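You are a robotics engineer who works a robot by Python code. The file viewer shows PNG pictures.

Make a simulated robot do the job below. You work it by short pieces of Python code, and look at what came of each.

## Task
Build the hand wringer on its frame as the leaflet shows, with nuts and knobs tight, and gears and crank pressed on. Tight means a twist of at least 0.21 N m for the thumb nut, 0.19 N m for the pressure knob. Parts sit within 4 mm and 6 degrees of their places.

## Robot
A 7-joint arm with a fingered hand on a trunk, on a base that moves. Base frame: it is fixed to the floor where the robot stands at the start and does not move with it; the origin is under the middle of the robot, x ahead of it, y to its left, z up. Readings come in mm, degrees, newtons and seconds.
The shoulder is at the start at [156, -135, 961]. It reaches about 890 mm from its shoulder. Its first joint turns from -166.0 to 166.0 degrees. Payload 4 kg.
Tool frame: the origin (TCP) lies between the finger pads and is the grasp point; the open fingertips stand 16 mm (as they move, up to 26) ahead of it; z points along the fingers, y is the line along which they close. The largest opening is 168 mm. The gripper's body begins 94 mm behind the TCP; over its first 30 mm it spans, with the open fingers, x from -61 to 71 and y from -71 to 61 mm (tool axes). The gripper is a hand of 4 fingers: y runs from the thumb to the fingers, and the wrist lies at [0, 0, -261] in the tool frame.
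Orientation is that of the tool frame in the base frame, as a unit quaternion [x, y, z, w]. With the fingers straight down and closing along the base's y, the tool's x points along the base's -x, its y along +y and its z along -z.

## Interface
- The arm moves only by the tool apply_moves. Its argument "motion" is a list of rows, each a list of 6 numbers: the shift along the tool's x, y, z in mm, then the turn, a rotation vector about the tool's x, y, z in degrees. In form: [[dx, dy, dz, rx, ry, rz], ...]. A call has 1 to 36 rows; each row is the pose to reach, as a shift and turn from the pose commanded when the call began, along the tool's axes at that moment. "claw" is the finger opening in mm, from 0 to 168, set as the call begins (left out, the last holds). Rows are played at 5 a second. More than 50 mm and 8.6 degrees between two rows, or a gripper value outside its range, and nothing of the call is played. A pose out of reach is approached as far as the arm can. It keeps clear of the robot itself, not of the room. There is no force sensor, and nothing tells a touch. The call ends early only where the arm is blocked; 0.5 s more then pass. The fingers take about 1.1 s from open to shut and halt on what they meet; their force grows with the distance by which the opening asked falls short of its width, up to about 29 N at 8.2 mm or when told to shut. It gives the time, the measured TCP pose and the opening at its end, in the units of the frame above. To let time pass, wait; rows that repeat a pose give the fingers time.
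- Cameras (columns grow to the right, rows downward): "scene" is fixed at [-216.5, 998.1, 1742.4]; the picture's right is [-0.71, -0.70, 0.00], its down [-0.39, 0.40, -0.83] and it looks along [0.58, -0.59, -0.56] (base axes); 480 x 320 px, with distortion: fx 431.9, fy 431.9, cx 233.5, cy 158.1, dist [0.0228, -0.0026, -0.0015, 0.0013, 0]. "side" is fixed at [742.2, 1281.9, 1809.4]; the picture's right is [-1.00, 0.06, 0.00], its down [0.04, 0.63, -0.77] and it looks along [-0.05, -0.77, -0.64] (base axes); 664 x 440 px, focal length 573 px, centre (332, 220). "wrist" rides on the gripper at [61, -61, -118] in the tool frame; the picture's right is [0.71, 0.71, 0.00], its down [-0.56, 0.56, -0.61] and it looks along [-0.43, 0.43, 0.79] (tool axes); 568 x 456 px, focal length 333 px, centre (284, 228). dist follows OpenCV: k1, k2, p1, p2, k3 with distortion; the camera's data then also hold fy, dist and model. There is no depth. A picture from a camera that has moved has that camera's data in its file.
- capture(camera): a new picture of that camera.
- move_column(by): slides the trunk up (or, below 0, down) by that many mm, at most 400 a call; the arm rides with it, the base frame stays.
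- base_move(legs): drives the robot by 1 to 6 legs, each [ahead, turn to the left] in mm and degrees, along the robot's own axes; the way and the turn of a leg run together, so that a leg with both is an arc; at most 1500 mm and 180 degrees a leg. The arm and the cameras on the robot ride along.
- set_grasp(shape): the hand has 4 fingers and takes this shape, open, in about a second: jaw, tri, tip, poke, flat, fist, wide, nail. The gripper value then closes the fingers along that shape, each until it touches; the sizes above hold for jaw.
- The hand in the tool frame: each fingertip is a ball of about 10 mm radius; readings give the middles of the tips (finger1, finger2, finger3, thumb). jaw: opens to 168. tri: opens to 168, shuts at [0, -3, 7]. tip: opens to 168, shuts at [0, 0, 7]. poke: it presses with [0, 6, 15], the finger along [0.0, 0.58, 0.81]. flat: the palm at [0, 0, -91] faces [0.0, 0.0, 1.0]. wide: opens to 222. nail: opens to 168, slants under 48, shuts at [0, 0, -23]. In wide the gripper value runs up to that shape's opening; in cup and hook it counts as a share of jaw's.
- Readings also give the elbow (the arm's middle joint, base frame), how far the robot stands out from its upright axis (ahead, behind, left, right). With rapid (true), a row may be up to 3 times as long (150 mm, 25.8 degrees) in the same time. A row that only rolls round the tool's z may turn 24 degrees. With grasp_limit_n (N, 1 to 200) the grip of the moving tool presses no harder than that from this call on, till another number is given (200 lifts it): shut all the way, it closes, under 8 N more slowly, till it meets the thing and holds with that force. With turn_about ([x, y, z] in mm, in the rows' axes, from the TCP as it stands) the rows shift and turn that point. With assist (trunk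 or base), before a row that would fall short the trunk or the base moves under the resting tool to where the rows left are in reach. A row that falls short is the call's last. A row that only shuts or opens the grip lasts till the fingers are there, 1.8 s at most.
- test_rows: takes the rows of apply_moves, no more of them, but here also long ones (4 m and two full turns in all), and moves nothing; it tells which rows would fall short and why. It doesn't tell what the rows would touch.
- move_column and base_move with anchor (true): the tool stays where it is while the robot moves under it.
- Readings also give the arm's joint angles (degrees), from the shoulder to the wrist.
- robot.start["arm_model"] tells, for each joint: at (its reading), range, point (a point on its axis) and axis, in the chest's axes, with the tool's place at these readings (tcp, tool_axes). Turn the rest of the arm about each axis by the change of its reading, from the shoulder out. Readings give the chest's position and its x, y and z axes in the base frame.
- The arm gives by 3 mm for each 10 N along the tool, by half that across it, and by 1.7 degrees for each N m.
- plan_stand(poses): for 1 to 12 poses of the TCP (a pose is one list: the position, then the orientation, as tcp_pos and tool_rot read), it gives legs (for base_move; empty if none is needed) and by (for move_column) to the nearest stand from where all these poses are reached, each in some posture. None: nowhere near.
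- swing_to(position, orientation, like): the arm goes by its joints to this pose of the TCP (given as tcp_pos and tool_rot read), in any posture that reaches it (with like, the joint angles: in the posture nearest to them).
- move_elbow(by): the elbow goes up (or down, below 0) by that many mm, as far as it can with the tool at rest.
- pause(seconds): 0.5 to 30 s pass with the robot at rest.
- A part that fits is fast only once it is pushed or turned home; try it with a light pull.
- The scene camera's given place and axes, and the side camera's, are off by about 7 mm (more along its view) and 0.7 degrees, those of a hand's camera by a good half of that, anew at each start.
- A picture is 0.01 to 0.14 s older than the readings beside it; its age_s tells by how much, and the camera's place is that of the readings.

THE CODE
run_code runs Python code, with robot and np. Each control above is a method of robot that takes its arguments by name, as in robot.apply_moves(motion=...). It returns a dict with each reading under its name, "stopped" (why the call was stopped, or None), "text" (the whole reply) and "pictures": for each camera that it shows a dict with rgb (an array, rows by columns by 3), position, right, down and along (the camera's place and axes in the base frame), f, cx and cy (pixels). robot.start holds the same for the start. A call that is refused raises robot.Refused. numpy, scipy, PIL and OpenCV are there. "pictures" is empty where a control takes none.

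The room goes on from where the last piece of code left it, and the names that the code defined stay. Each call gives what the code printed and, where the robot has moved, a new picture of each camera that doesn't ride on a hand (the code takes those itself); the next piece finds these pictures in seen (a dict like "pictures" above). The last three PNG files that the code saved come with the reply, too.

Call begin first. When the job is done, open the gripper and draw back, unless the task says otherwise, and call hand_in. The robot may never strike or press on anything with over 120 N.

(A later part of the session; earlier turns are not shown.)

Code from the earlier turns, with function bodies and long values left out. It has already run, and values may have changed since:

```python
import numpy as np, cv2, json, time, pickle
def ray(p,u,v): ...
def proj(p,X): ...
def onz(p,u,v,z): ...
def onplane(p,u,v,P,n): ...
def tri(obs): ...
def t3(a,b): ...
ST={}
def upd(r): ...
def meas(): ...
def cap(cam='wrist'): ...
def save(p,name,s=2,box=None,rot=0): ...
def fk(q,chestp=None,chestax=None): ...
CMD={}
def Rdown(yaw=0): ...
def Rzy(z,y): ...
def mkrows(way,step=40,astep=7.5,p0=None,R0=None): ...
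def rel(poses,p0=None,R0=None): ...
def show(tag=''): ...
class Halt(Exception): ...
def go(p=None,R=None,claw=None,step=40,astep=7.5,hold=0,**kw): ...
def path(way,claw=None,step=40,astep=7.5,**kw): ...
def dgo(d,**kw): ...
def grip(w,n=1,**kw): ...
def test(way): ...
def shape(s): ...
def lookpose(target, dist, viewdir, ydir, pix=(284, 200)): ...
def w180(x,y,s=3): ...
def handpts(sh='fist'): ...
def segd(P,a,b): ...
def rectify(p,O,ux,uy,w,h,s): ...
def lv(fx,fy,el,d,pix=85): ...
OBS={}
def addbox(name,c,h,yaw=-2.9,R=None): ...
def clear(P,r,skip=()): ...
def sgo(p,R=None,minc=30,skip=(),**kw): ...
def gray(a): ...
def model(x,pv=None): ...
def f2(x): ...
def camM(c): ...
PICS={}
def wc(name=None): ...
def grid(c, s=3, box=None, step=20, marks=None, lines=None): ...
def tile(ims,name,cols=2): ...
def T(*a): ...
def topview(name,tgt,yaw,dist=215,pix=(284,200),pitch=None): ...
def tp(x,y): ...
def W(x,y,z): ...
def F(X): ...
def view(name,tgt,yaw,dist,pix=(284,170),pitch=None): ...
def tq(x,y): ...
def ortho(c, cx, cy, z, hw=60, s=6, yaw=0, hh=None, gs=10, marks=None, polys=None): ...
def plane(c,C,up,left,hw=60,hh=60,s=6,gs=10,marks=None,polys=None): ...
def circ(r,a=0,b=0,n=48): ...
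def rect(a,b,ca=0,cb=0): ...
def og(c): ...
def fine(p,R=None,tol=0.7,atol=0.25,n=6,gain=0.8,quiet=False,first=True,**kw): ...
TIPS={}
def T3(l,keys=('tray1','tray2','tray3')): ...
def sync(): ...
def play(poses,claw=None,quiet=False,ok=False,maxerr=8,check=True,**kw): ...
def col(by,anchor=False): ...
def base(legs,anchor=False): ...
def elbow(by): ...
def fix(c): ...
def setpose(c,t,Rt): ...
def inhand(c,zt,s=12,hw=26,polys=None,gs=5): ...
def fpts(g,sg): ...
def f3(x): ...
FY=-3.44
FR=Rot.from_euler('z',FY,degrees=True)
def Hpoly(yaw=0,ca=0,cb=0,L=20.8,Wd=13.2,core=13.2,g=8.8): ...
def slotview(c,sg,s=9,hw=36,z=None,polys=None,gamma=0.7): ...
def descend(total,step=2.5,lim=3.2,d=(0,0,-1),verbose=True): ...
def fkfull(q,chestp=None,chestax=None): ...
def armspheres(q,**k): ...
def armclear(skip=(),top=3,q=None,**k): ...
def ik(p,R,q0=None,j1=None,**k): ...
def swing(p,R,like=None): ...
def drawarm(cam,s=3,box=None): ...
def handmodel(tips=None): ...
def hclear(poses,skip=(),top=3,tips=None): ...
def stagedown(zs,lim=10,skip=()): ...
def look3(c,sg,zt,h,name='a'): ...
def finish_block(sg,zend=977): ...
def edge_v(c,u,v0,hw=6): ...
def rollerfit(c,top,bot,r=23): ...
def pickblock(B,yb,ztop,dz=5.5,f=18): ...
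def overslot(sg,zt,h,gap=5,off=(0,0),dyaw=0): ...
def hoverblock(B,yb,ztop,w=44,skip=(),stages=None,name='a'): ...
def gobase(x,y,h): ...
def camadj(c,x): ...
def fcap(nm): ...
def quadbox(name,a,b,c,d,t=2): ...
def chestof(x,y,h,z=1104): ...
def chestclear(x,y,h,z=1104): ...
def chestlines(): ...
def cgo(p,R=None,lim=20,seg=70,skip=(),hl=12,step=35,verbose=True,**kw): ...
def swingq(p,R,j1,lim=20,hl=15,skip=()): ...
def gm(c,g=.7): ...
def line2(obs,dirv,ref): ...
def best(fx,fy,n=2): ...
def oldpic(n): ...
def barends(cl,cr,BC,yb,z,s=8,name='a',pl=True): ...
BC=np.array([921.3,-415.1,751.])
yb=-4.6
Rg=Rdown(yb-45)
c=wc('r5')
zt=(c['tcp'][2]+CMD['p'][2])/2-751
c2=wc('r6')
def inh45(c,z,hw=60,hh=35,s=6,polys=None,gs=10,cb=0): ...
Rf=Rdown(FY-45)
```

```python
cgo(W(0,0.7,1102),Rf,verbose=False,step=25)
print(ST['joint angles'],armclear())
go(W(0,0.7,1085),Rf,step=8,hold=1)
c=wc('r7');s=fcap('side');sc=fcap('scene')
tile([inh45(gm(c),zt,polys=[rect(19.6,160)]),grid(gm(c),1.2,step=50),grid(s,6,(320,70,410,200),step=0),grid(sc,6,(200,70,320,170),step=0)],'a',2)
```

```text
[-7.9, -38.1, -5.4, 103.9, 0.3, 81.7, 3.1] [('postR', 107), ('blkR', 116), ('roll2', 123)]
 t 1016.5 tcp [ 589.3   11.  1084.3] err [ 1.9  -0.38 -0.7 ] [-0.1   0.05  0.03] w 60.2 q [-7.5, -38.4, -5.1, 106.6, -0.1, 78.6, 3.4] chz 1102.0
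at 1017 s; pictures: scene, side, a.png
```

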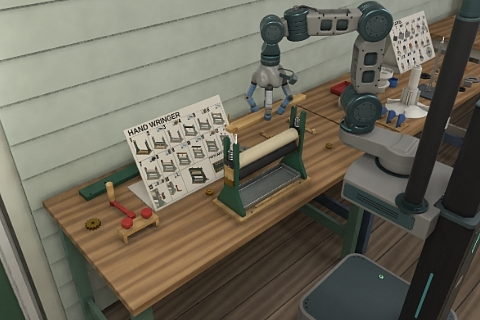

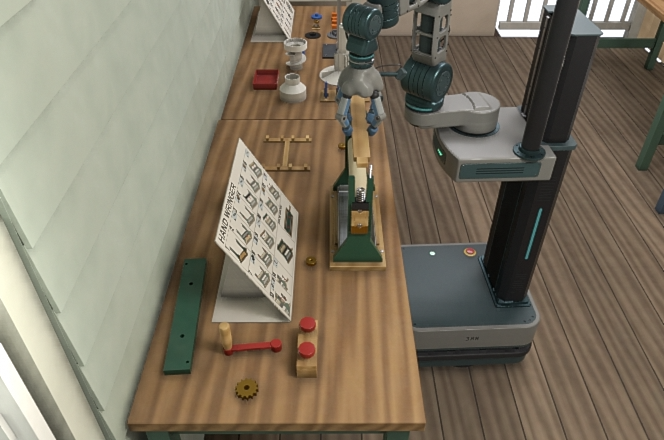

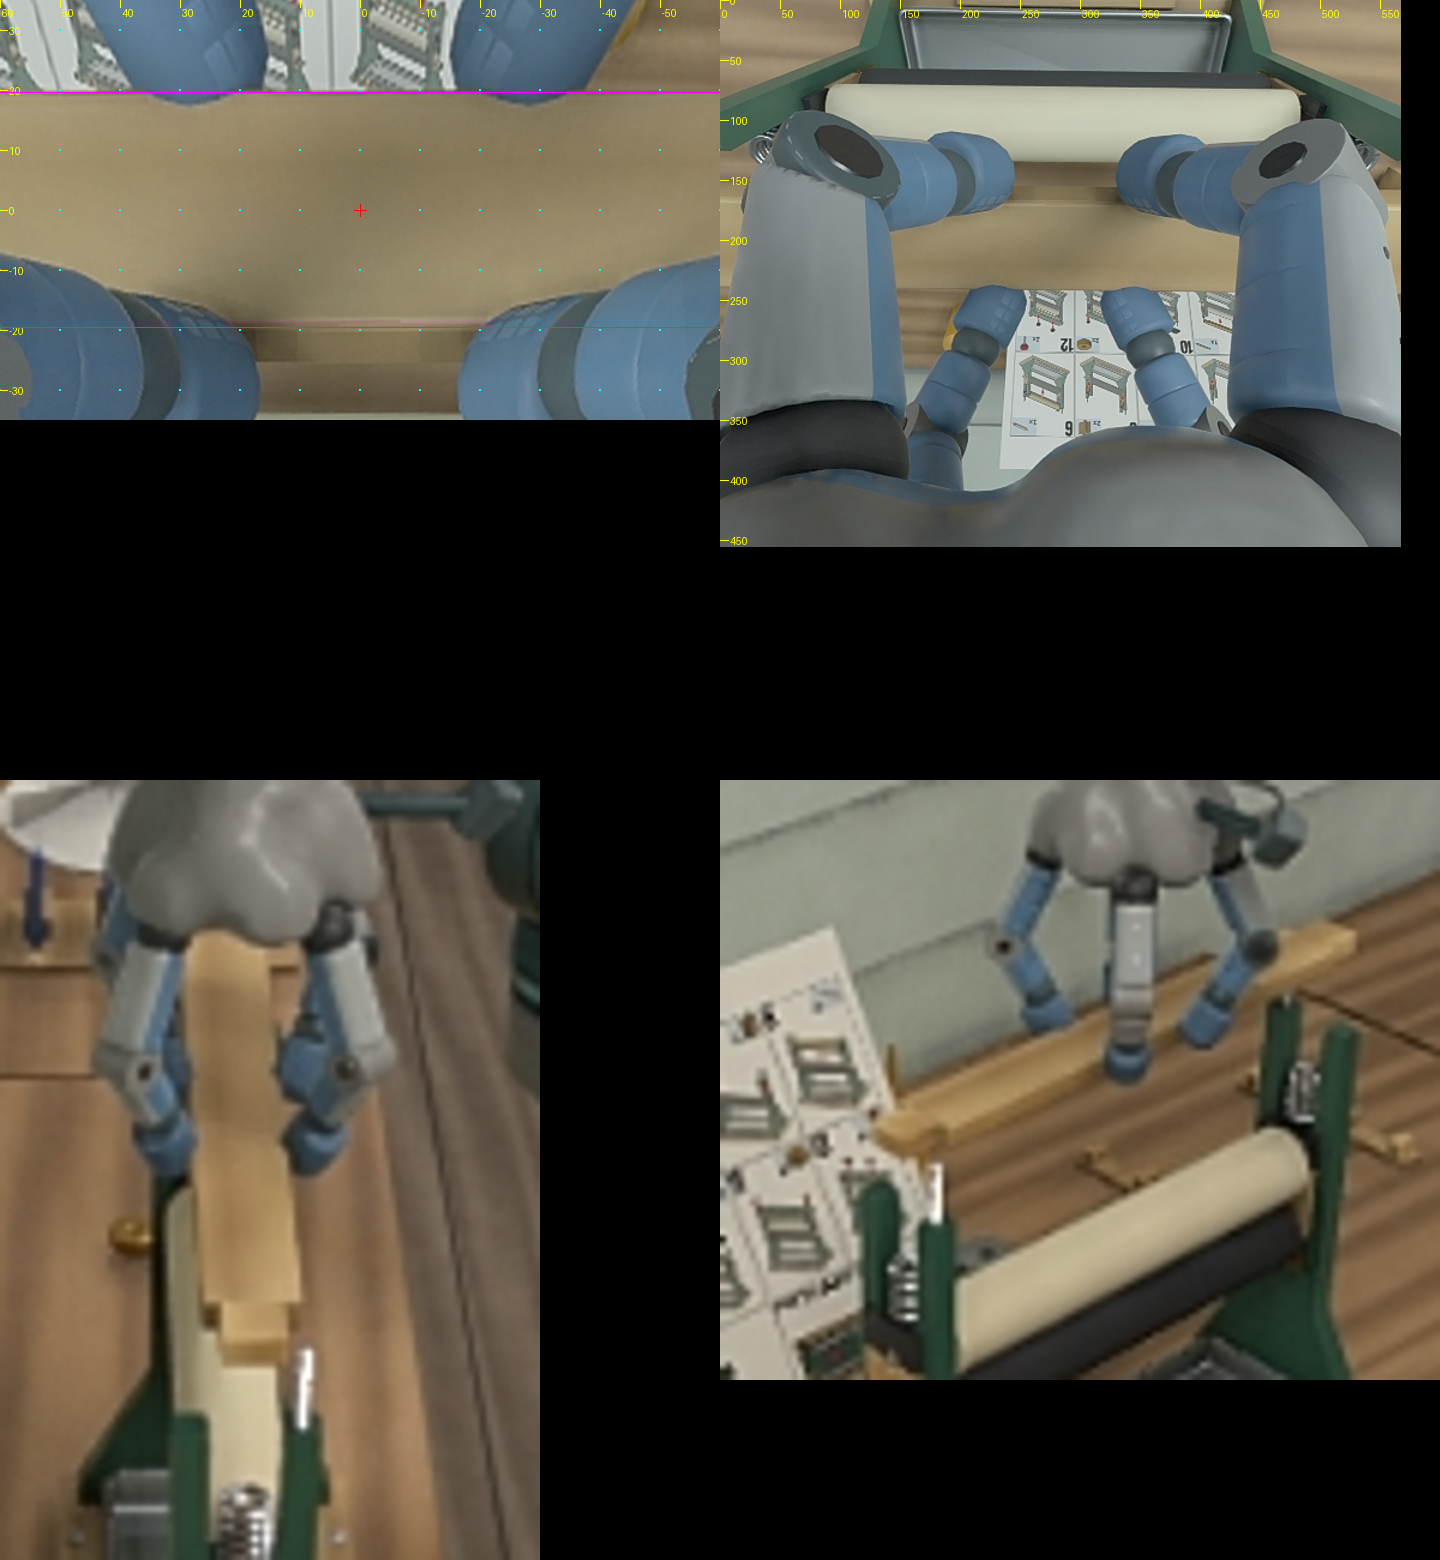

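```python
go(W(0,0.7,1053),Rf,step=6,hold=1);c0=wc('r8');print(F(c0['tcp']))
def descend2(total,step=2.,lim=3.0,alim=0.6,d=(0,0,-1),verbose=True):
    d=np.array(d,float);n=int(round(total/step));e0=(meas()[1]*CMD['R'].inv()).as_rotvec(degrees=True)
    for i in range(n):
        dgo(d*step,quiet=True);e=meas()[0]-CMD['p'];er=(meas()[1]*CMD['R'].inv()).as_rotvec(degrees=True)
        if verbose: print(F(meas()[0]),FR.inv().apply(e),FR.inv().apply(er),ST['grip_width'])
        if -e@d>lim or np.abs(er-e0).max()>alim: return False
    return True
ok=descend2(12,2);print(ok,ST['fingertips'])
c=wc('r9');s=fcap('side');sc=fcap('scene')
tile([grid(gm(c0),1.2,step=50),grid(gm(c),1.2,step=50),grid(s,5,(320,90,410,200),step=0),grid(sc,5,(200,70,320,170),step=0)],'a',2)
```

```text
t 1018.5 tcp [ 588.4   10.3 1053.7] err [ 1.   -1.08  0.7 ] [-0.16  0.2   0.03] w 60.2 q [-6.9, -39.1, -4.1, 111.7, -0.1, 72.5, 3.5] chz 1102.0 
[   0.45    0.07 1053.42]
[   1.85   -0.17 1051.6 ] [ 1.85 -0.87  0.6 ] [-0.11  0.04  0.03] 60.2
[   0.98    0.98 1050.5 ] [0.98 0.28 1.5 ] [-0.17  0.19  0.03] 60.2
[   1.38    1.   1047.  ] [1.38 0.3  0.  ] [-0.17  0.19  0.03] 60.2
[   0.58    0.96 1045.4 ] [0.58 0.26 0.4 ] [-0.17  0.19  0.03] 60.2
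[   0.1     0.63 1042.8 ] [ 0.1  -0.07 -0.2 ] [-0.11  0.04  0.03] 60.2
[   0.      0.62 1041.6 ] [ 0.   -0.08  0.6 ] [-0.11  0.04  0.03] 60.2
True [[38.5, -0.4, 6.3], [0.0, 35.5, 6.1], [-36.3, -0.3, 6.3], [0.3, -37.9, 4.5]]
at 1023 s; pictures: scene, side, a.png
```

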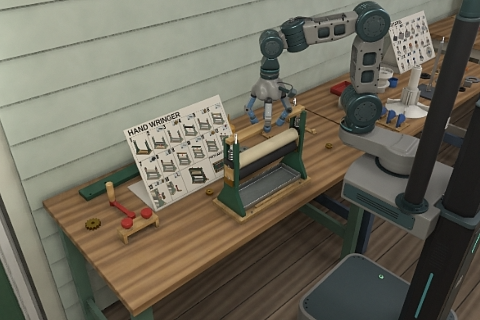

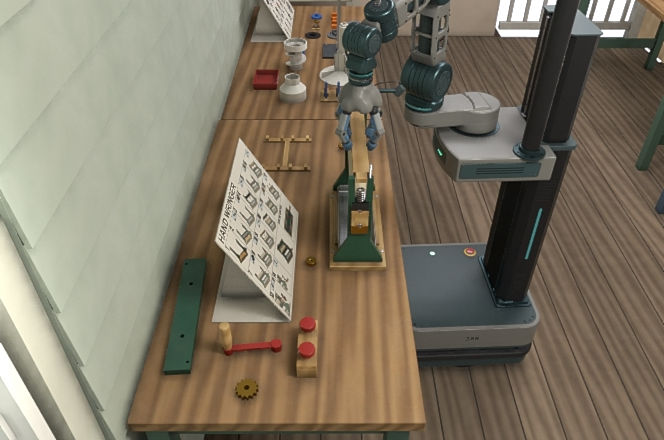

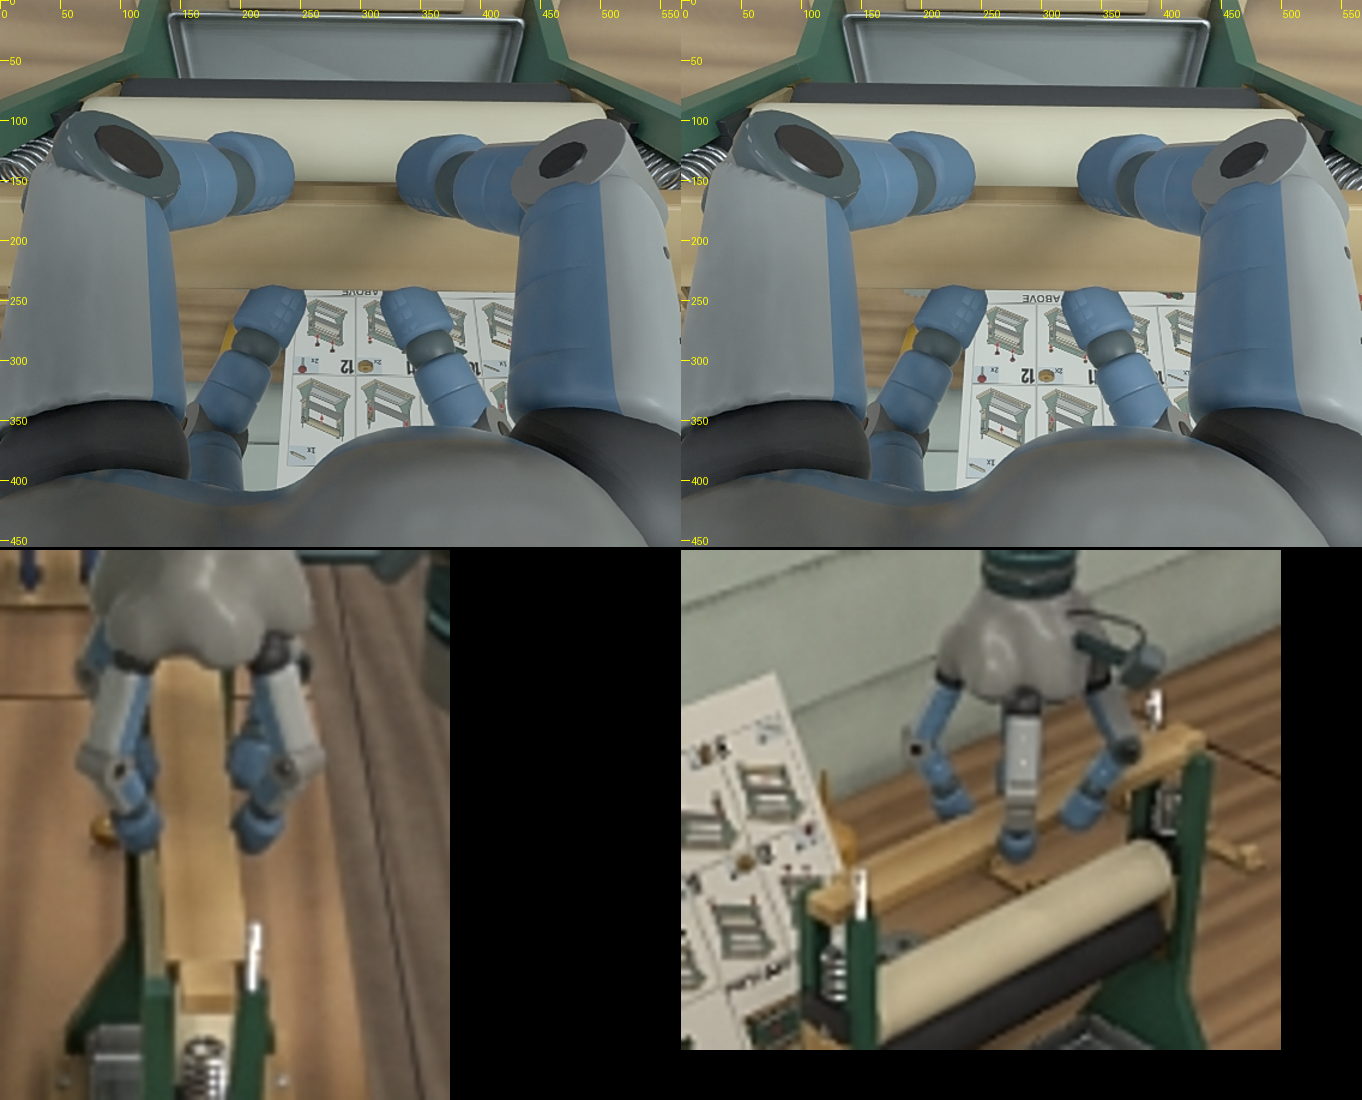

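```python
ok=descend2(28,4) and descend2(6,1.5,lim=2.2);print(ok,ST['fingertips'],CMD['p'])
c=wc('r10');s=fcap('side');sc=fcap('scene')
tile([grid(gm(c),1.2,step=50),grid(s,5,(320,110,410,220),step=0),grid(sc,5,(200,70,320,180),step=0)],'a',3)
```

```text
[   1.41    0.61 1037.9 ] [ 1.41 -0.09  0.9 ] [-0.17  0.19  0.03] 60.2
[   0.6     0.66 1034.1 ] [ 0.6  -0.04  1.1 ] [-0.11  0.04  0.03] 60.3
[   0.5     0.65 1029.5 ] [ 0.5  -0.05  0.5 ] [-0.11  0.04  0.03] 60.3
[   1.03    0.18 1024.8 ] [ 1.03 -0.52 -0.2 ] [-0.11  0.04  0.03] 60.9
[  -0.29    2.11 1020.5 ] [-0.29  1.41 -0.5 ] [-0.11  0.04  0.03] 60.2
[  -0.35    1.5  1017.7 ] [-0.35  0.8   0.7 ] [-0.11  0.04  0.03] 60.7
[   0.07    1.13 1013.2 ] [0.07 0.43 0.2 ] [-0.11  0.04  0.03] 60.7
[  -0.25   -0.1  1013.1 ] [-0.25 -0.8   1.6 ] [-0.11  0.04  0.03] 60.7
[  -0.71    0.88 1011.  ] [-0.71  0.18  1.  ] [-0.11  0.04  0.03] 60.1
[  -1.35   -0.16 1010.6 ] [-1.35 -0.86  2.1 ] [-0.07  0.15  0.03] 60.0
[  -1.35   -0.16 1010.5 ] [-1.35 -0.86  3.5 ] [0.   0.   0.03] 60.1
False [[38.5, -0.4, 6.3], [0.0, 35.5, 6.1], [-36.3, -0.3, 6.3], [0.3, -37.9, 4.5]] [ 587.4    11.38 1007.  ]
too big (2043, 550)
at 1032 s; pictures: scene, side
```

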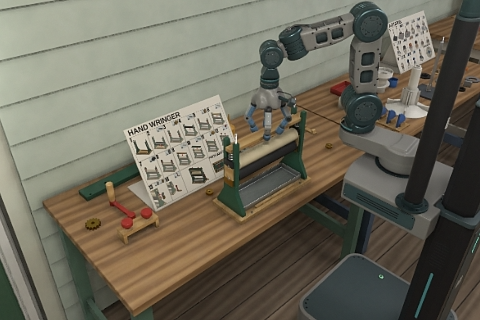

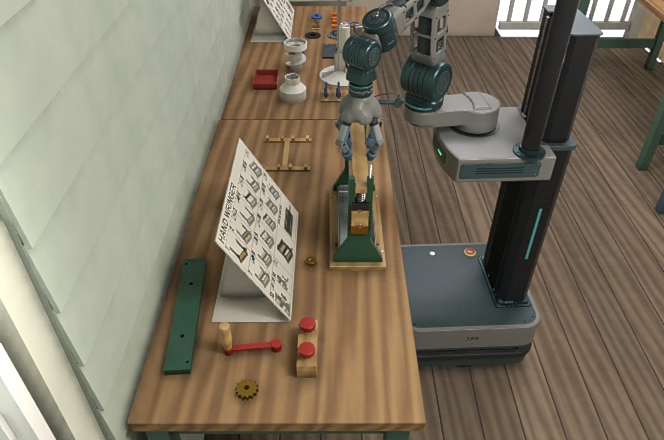

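```python
dgo([0,0,2.5],quiet=True)
grip(90,4,quiet=True)
go(W(0,0,1090),step=15,quiet=True);grip(168,3,quiet=True)
addbox('bar',W(0,0,998.5),[19.6,176,7],FY)
go(W(10,0,1105),quiet=True)
c=wc('r11');s=fcap('side');sc=fcap('scene')
tile([grid(gm(c),1.7,step=50),grid(sc,7,(210,80,320,190),step=0)],'a',2)
```

```text
at 1038 s; pictures: scene, side, a.png
```

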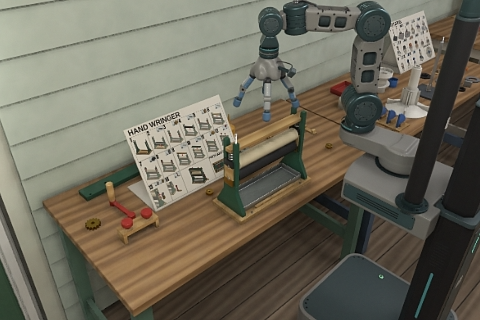

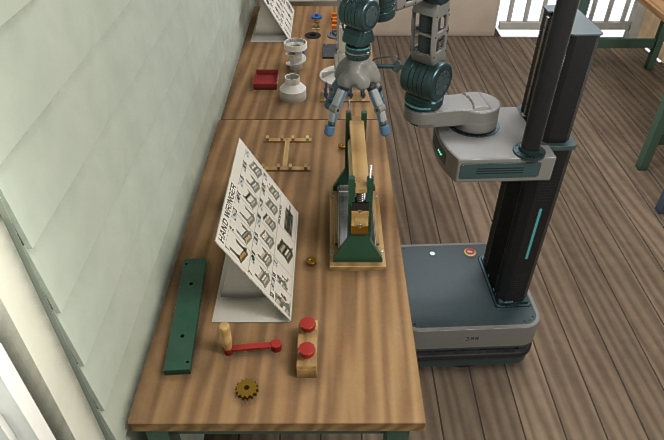

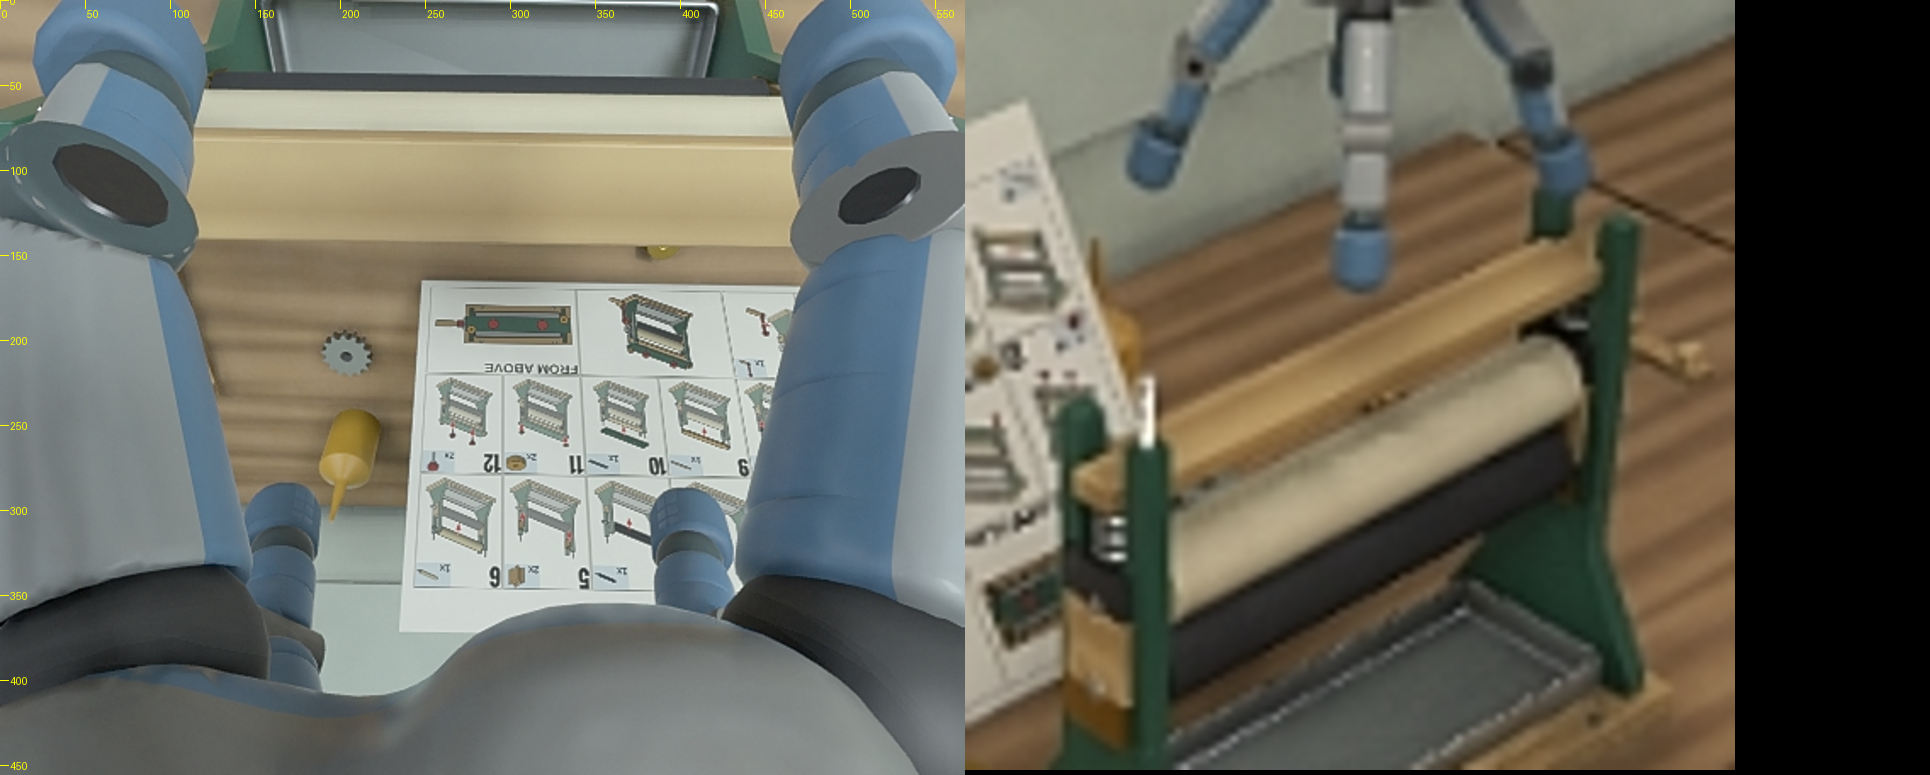

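```python
s=fcap('side')
for uv in [(186,259),(206,259),(166,369),(190,369)]: print(onz(s,*uv,758))
CC=np.array([1018,315,758.]);Rc=Rdown(-48.6)
for st,q0 in [((340,275,0),[-30,30,50,70,0,50,-40]),((230,400,0),[0,10,60,50,0,50,-40]),((330,290,10),[-30,30,50,70,0,50,-40]),((820,930,-90),[-20,0,50,80,0,50,50]),((850,930,-90),[-20,0,50,80,0,50,50])]:
    k=chestof(*st);print(st,chestclear(*st))
    for j in (-60,-45,-30,-15,0):
      out=[]
      for z in (758,900,1050):
        q,e=ik(np.r_[CC[:2],z],Rc,q0=q0,j1=j,**k);out.append((round(e),armclear(q=q,top=1,**k)[0]))
        if z==758: q1=q
      print('  ',q1.round(),out)
print(hclear([(np.r_[CC[:2],z],Rc) for z in range(758,1100,10)],skip=('table',),tips=TIPS['jaw',110]))
tile([grid(s,6,(140,240,330,410),step=10)],'a',1)
```

```text
[1055.81  138.92  758.  ]
[1002.34  142.02  758.  ]
[1053.41  492.72  758.  ]
[1000.62  495.9   758.  ]
(340, 275, 0) [('foot2L', 43)]
   [-60.  71.  86.  24.   0.  70. -52.] [(0, ('leaf', -23)), (0, ('wall', 41)), (1, ('wall', 43))]
   [-45.  54.  69.  59.   0.  52. -50.] [(0, ('leaf', -1)), (0, ('wall', 42)), (0, ('wall', 42))]
   [-30.  35.  62.  73.   0.  45. -47.] [(0, ('leaf', 9)), (0, ('wall', 43)), (0, ('wall', 43))]
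   [-15.  15.  58.  80.   0.  41. -42.] [(0, ('leaf', 14)), (0, ('wall', 43)), (0, ('wall', 43))]
   [ -0.  -5.  58.  82.   0.  40. -36.] [(0, ('studL', 8)), (0, ('studL', 8)), (0, ('studL', 8))]
(230, 400, 0) [('table', 121)]
   [ -0.   9.  91.  15.   0.  72. -50.] [(16, ('leaf', -32)), (14, ('wall', 60)), (38, ('wall', 91))]
   [  1.   7.  91.  15.   0.  72. -50.] [(16, ('leaf', -32)), (13, ('wall', 60)), (38, ('wall', 91))]
   [  3.   5.  91.  15.   0.  72. -49.] [(15, ('leaf', -33)), (13, ('wall', 59)), (38, ('wall', 91))]
   [  4.   3.  91.  15.   0.  72. -49.] [(15, ('leaf', -33)), (12, ('wall', 59)), (38, ('wall', 91))]
   [  6.   1.  91.  15.   0.  72. -48.] [(15, ('leaf', -33)), (12, ('wall', 59)), (38, ('wall', 91))]
(330, 290, 10) [('foot2L', 40)]
   [-45.  68.  91.  15.   0.  74. -54.] [(1, ('leaf', -29)), (1, ('wall', 42)), (2, ('wall', 43))]
   [-45.  68.  91.  16.   0.  74. -54.] [(0, ('leaf', -28)), (0, ('wall', 41)), (1, ('wall', 42))]
   [-30.  50.  70.  57.   0.  53. -52.] [(0, ('leaf', -2)), (0, ('wall', 42)), (0, ('wall', 42))]
   [-15.  32.  63.  71.   0.  46. -48.] [(0, ('leaf', 7)), (0, ('wall', 43)), (0, ('wall', 43))]
   [ -0.  12.  60.  77.   0.  43. -43.] [(0, ('leaf', 12)), (0, ('wall', 43)), (0, ('wall', 43))]
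(820, 930, -90) [('wall', 147)]
   [ -60.   53.   62.   74.    0.   45. -125.] [(0, ('wall', 29)), (0, ('wall', 29)), (0, ('wall', 29))]
   [ -45.   35.   56.   85.    0.   39. -121.] [(0, ('wall', 29)), (0, ('wall', 29)), (0, ('wall', 29))]
   [ -30.   14.   53.   91.    0.   35. -116.] [(0, ('wall', 29)), (0, ('wall', 29)), (0, ('wall', 29))]
   [ -15.   -6.   53.   92.    0.   35. -110.] [(0, ('wall', 30)), (0, ('wall', 30)), (0, ('wall', 30))]
   [   0.  -27.   55.   88.    0.   37. -104.] [(0, ('wall', 31)), (0, ('wall', 31)), (0, ('wall', 31))]
(850, 930, -90) [('wall', 117)]
   [ -60.   57.   61.   75.    0.   44. -128.] [(0, ('wall', 28)), (0, ('wall', 29)), (0, ('wall', 29))]
   [ -45.   38.   56.   87.    0.   38. -125.] [(0, ('wall', 29)), (0, ('wall', 29)), (0, ('wall', 29))]
   [ -30.   18.   52.   94.    0.   34. -120.] [(0, ('wall', 29)), (0, ('wall', 29)), (0, ('wall', 29))]
   [ -15.   -3.   52.   95.    0.   33. -114.] [(0, ('wall', 29)), (0, ('wall', 29)), (0, ('wall', 29))]
   [   0.  -23.   53.   92.    0.   35. -108.] [(0, ('wall', 30)), (0, ('wall', 30)), (0, ('wall', 30))]
[('leaf', -17), ('leaffoot', -1), ('wall', 18)]
at 1038 s; pictures: a.png
```

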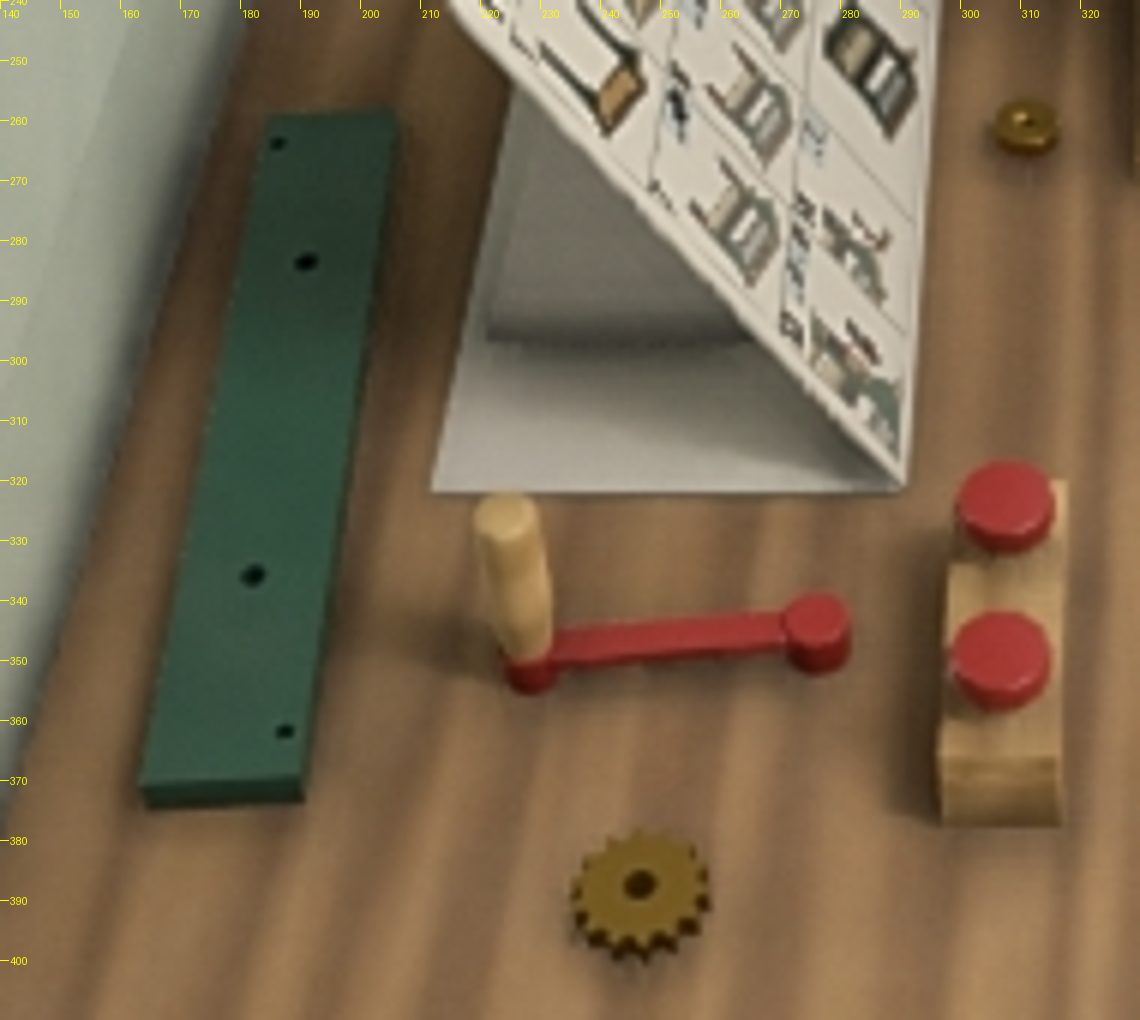

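```python
shape('fist')
go(W(-60,0,1150),Rdown(-45),step=25,quiet=True)
swingq([470,-230,1150],Rdown(-45),0)
base([[0,91.1],[760,0]])
print(ST['stopped'],armclear(),hclear([(CMD['p'],CMD['R'])]))
c=wc('f1');tile([grid(gm(c),1.7,step=50)],'a',1)
```

```text
plan [  0.   4. -49. 124.   0. 105. -50.] ('postR', 102) ('studR', 91)
swing t 1043.1 tcp [ 469.  -230.4 1149.8] err [-1.  -0.4 -0.2] [ 0.    0.   -0.03] w 0.0 q [0.8, 1.6, -49.1, 124.0, 0.0, 105.2, -48.3] chz 1103.4 
[('postR', 115), ('blkR', 121), ('bar', 124)]
base t 1051.3 tcp [ 175.9  863.1 1150.8] err [-0.47  0.23  0.8 ] [ 0.1  -0.05  0.07] w 0.0 q [0.3, 3.1, -49.1, 124.0, -0.2, 105.2, -49.1] chz 1103.5 
[166.5, 543.5, 89.1]
None [('table', 323), ('knobs', 504), ('fbase', 505)] [('table', 555), ('knobs', 696), ('studL', 729)]
at 1051 s; pictures: scene, side, a.png
```

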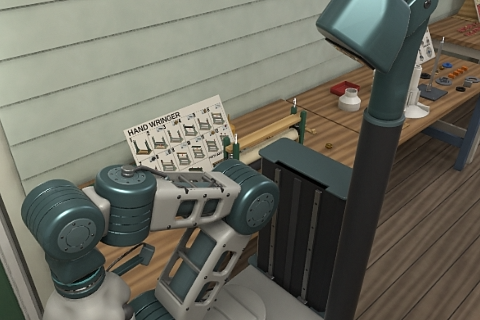

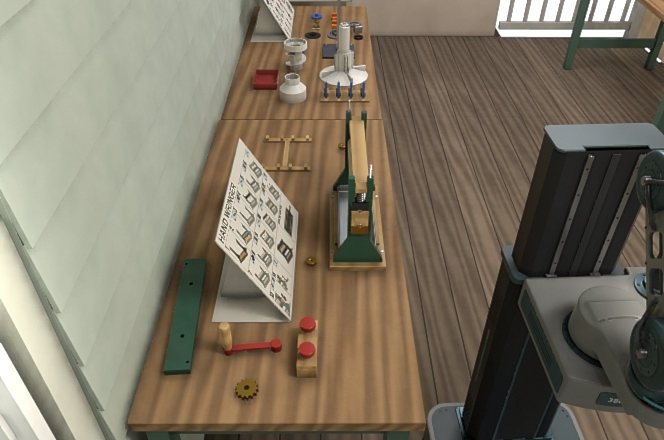

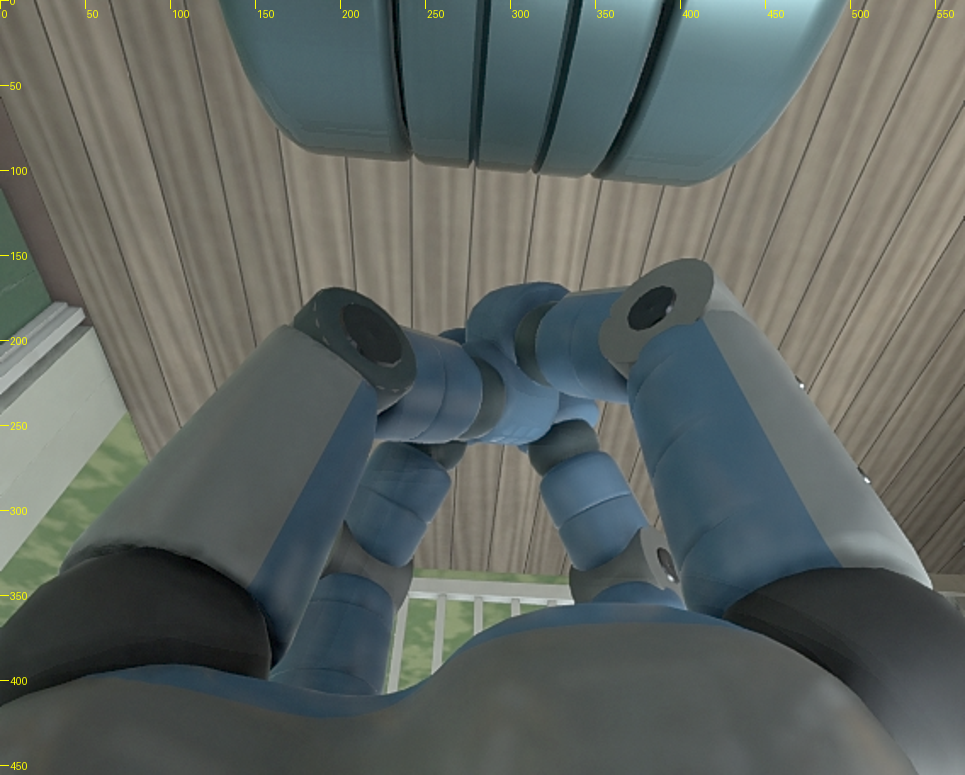

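```python
shape('jaw')
go([176,1000,1120],CMD['R'],step=30,quiet=True)
base([[500,0],[0,-89]])
c=wc('f2')
print(ST['stopped'])
tile([grid(gm(c),1.6,step=50),ortho(gm(c),950,1000,0,700,0.65,0,560,gs=100)],'a',2)
```

```text
base t 1060.3 tcp [ 628.6 1076.5 1122.3] err [-0.52  0.5   0.3 ] [ 0.04 -0.09 -0.02] w 167.4 q [-0.9, 1.8, -20.4, 113.2, 0.8, 87.3, -47.6] chz 1102.9 
[177.8, 1045.4, 3.7]
None
at 1060 s; pictures: scene, side, a.png
```

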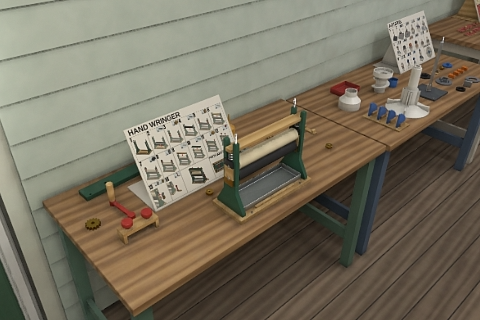

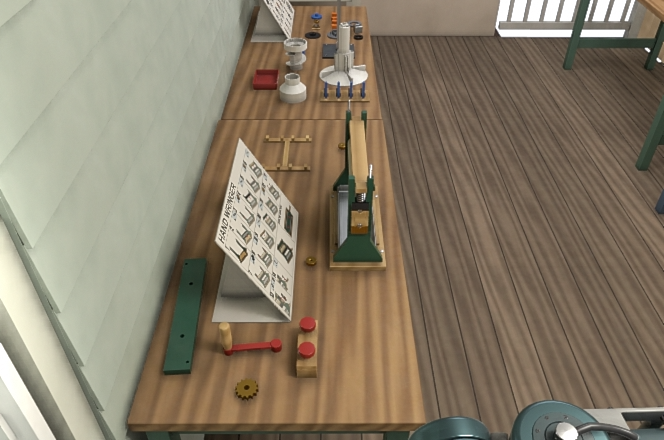

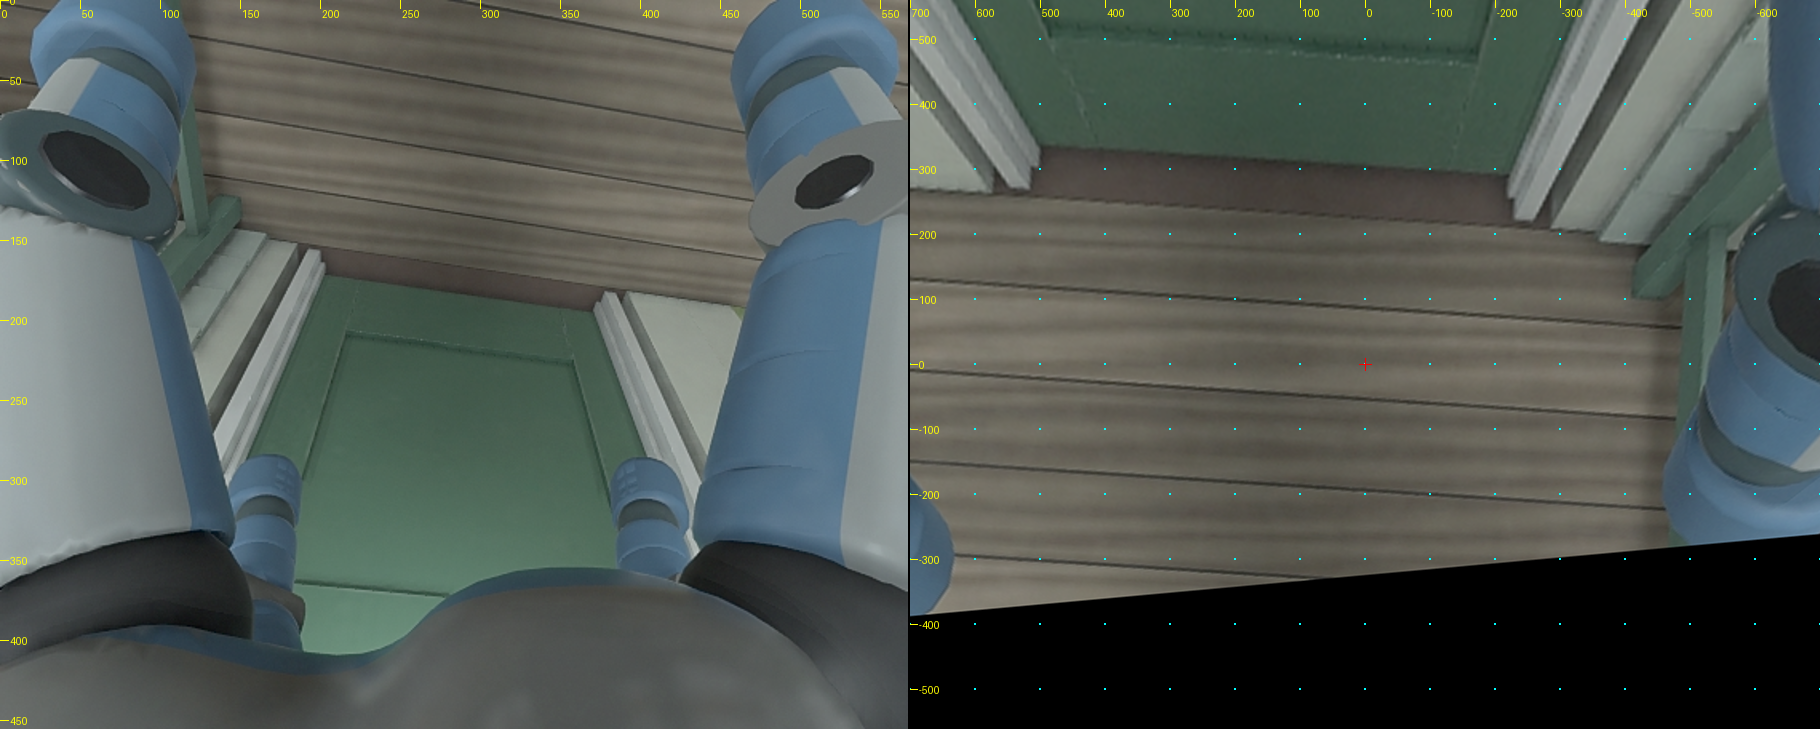

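```python
bx,by,bh=ST['robot x, y, heading'];tx,ty=780,1130
a=np.degrees(np.arctan2(ty-by,tx-bx));d=np.hypot(tx-bx,ty-by)
base([[0,(a+180-bh+180)%360-180]])
bx,by,bh=ST['robot x, y, heading'];base([[0,(a+180-bh+180)%360-180]]) if abs((a+180-bh+180)%360-180)>1.5 else None
base([[-(d-10),0]]);print(ST['stopped'])
bx,by,bh=ST['robot x, y, heading'];print(chestclear(bx,by,bh))
```

```text
base t 1067.8 tcp [-279.4 1001.1 1121.6] err [ 0.16  0.1  -0.15] [ 0.04  0.04 -0.11] w 167.4 q [-0.9, 1.7, -20.4, 113.3, 1.0, 87.2, -47.7] chz 1102.9 
[174.4, 1045.6, -173.9]
base t 1068.6 tcp [-277.7  985.  1121.5] err [-0.07 -0.38 -0.25] [-0.07  0.07 -0.02] w 167.4 q [-0.9, 1.6, -20.4, 113.3, 1.3, 87.2, -47.9] chz 1102.9 
[174.9, 1045.5, -172.0]
base t 1072.3 tcp [ 327.7 1067.7 1122.4] err [-0.3  -0.8   0.65] [-0.1  -0.04  0.02] w 167.4 q [-0.9, 1.6, -20.4, 113.3, 1.2, 87.2, -47.8] chz 1103.2 
[777.7, 1139.5, -171.2]
None
[('table', 329)]
at 1072 s; pictures: scene, side
```

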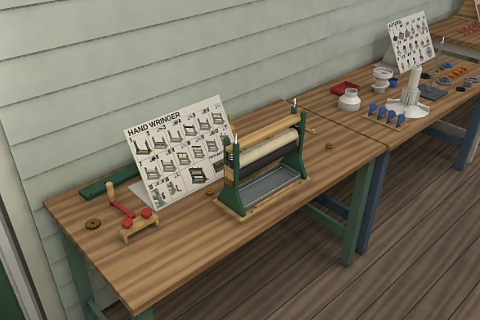

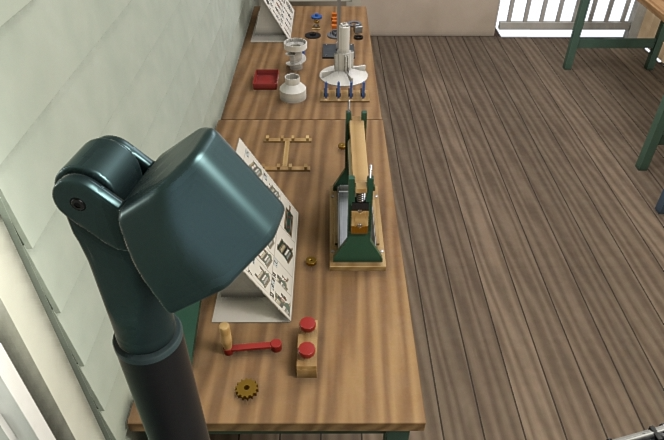

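```python
base([[0,171.2-90]])
bx,by,bh=ST['robot x, y, heading']
if abs(bh+90)>2: base([[0,-90-bh]])
bx,by,bh=ST['robot x, y, heading']
base([[by-955,0]]);print(ST['stopped'],chestclear(*ST['robot x, y, heading']),armclear(),hclear([(CMD['p'],CMD['R'])]))
c=wc('f3');tile([grid(gm(c),1.7,step=50)],'a',1)
```

```text
base t 1076.1 tcp [ 792.6  683.6 1122. ] err [0.48 0.6  1.  ] [-0.01  0.07 -0.04] w 167.4 q [-1.0, 1.5, -20.5, 113.5, 1.5, 87.1, -48.0] chz 1103.2 
[779.8, 1142.2, -88.0]
base t 1077.7 tcp [ 797.2  497.7 1122.2] err [0.7  1.32 0.95] [ 0.06  0.13 -0.04] w 167.4 q [-0.9, 1.6, -20.5, 113.4, 1.2, 87.2, -47.8] chz 1102.2 
[784.1, 951.1, -88.0]
None [('table', 172)] [('table', 161), ('knobs', 177), ('crank', 225)] [('leaf', 141), ('wall', 238), ('crank', 252)]
at 1078 s; pictures: scene, side, a.png
```

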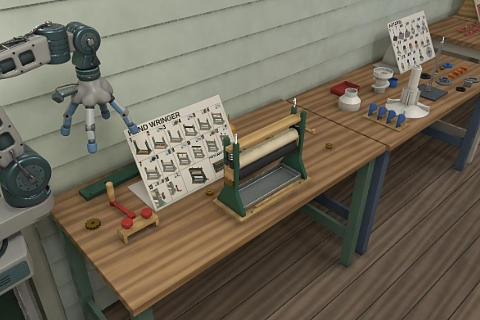

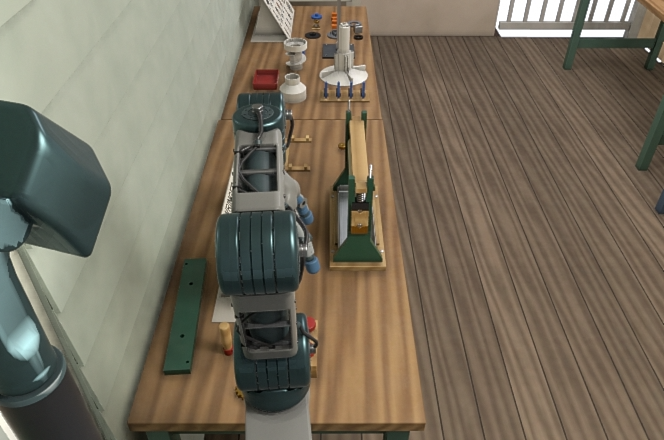

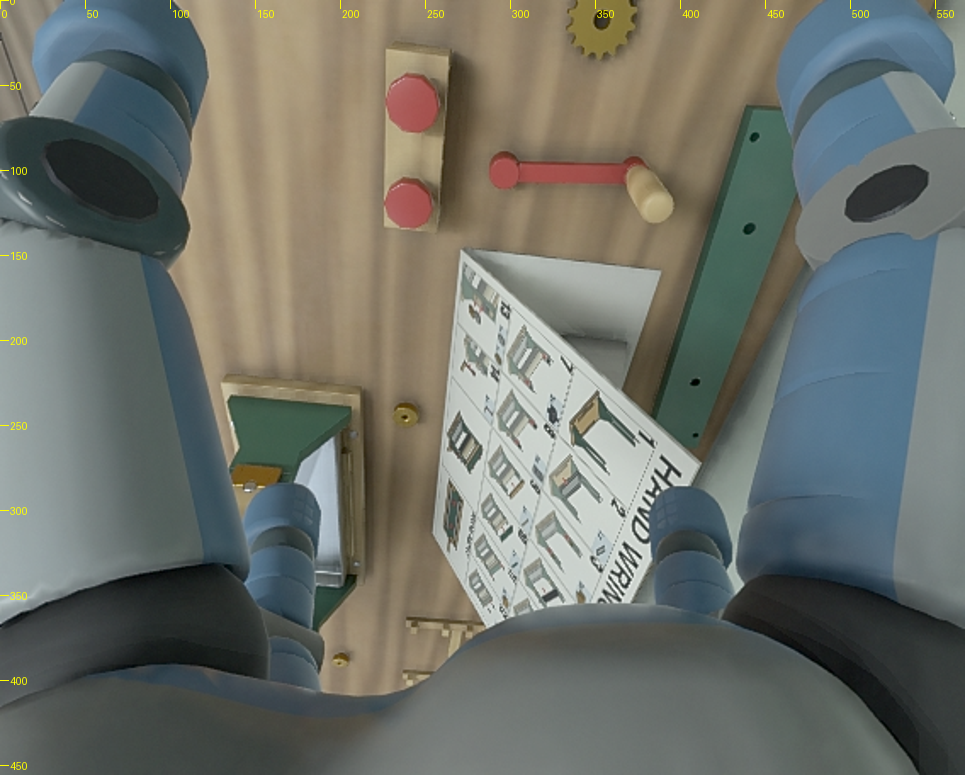

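```python
grip(108,3,quiet=True);Rc=Rdown(-135)
swingq([1000,500,1050],Rc,-25)
swingq([1015,480,885],Rc,-25,hl=10);c1=wc('c1');print(hclear([(CMD['p'],CMD['R'])]))
cgo([1022,430,830],Rc,hl=8,step=20);c2=wc('c2')
tile([grid(gm(c1),1.7,step=50),grid(gm(c2),1.7,step=50)],'a',2)
```

```text
plan [-25.  -3.  -9. 117.   0.  71. -15.] ('wall', 60) ('wall', 44)
swing t 1081.7 tcp [ 998.7  499.4 1049.4] err [-1.3 -0.6 -0.6] [-0.04  0.11  0.38] w 109.3 q [-25.7, -2.0, -8.2, 116.7, 0.3, 71.5, -16.2] chz 1103.3 
[('wall', 58), ('table', 172), ('knobs', 207)]
plan [-25.  -3.  14. 128.   0.  38. -15.] ('wall', 43) ('wall', 27)
swing t 1083.0 tcp [1014.3  480.8  884.7] err [-0.7  0.8 -0.3] [-0.04  0.11  0.02] w 109.3 q [-25.6, -2.5, 14.3, 127.4, 0.1, 38.4, -15.0] chz 1103.3 
[('wall', 44), ('leaf', 130), ('table', 172)]
[('wall', 28), ('crank', 45), ('leaf', 77)]
[1017.9  455.9  856.9] [-24.7, -2.3, 22.5, 122.2, 0.1, 35.5, -16.1] [('wall', 38)] ('wall', 23)
[1019.7  431.4  831.5] [-23.8, -2.0, 30.2, 116.3, 0.1, 33.6, -17.3] [('wall', 34)] ('wall', 18)
at 1085 s; pictures: scene, side, a.png
```

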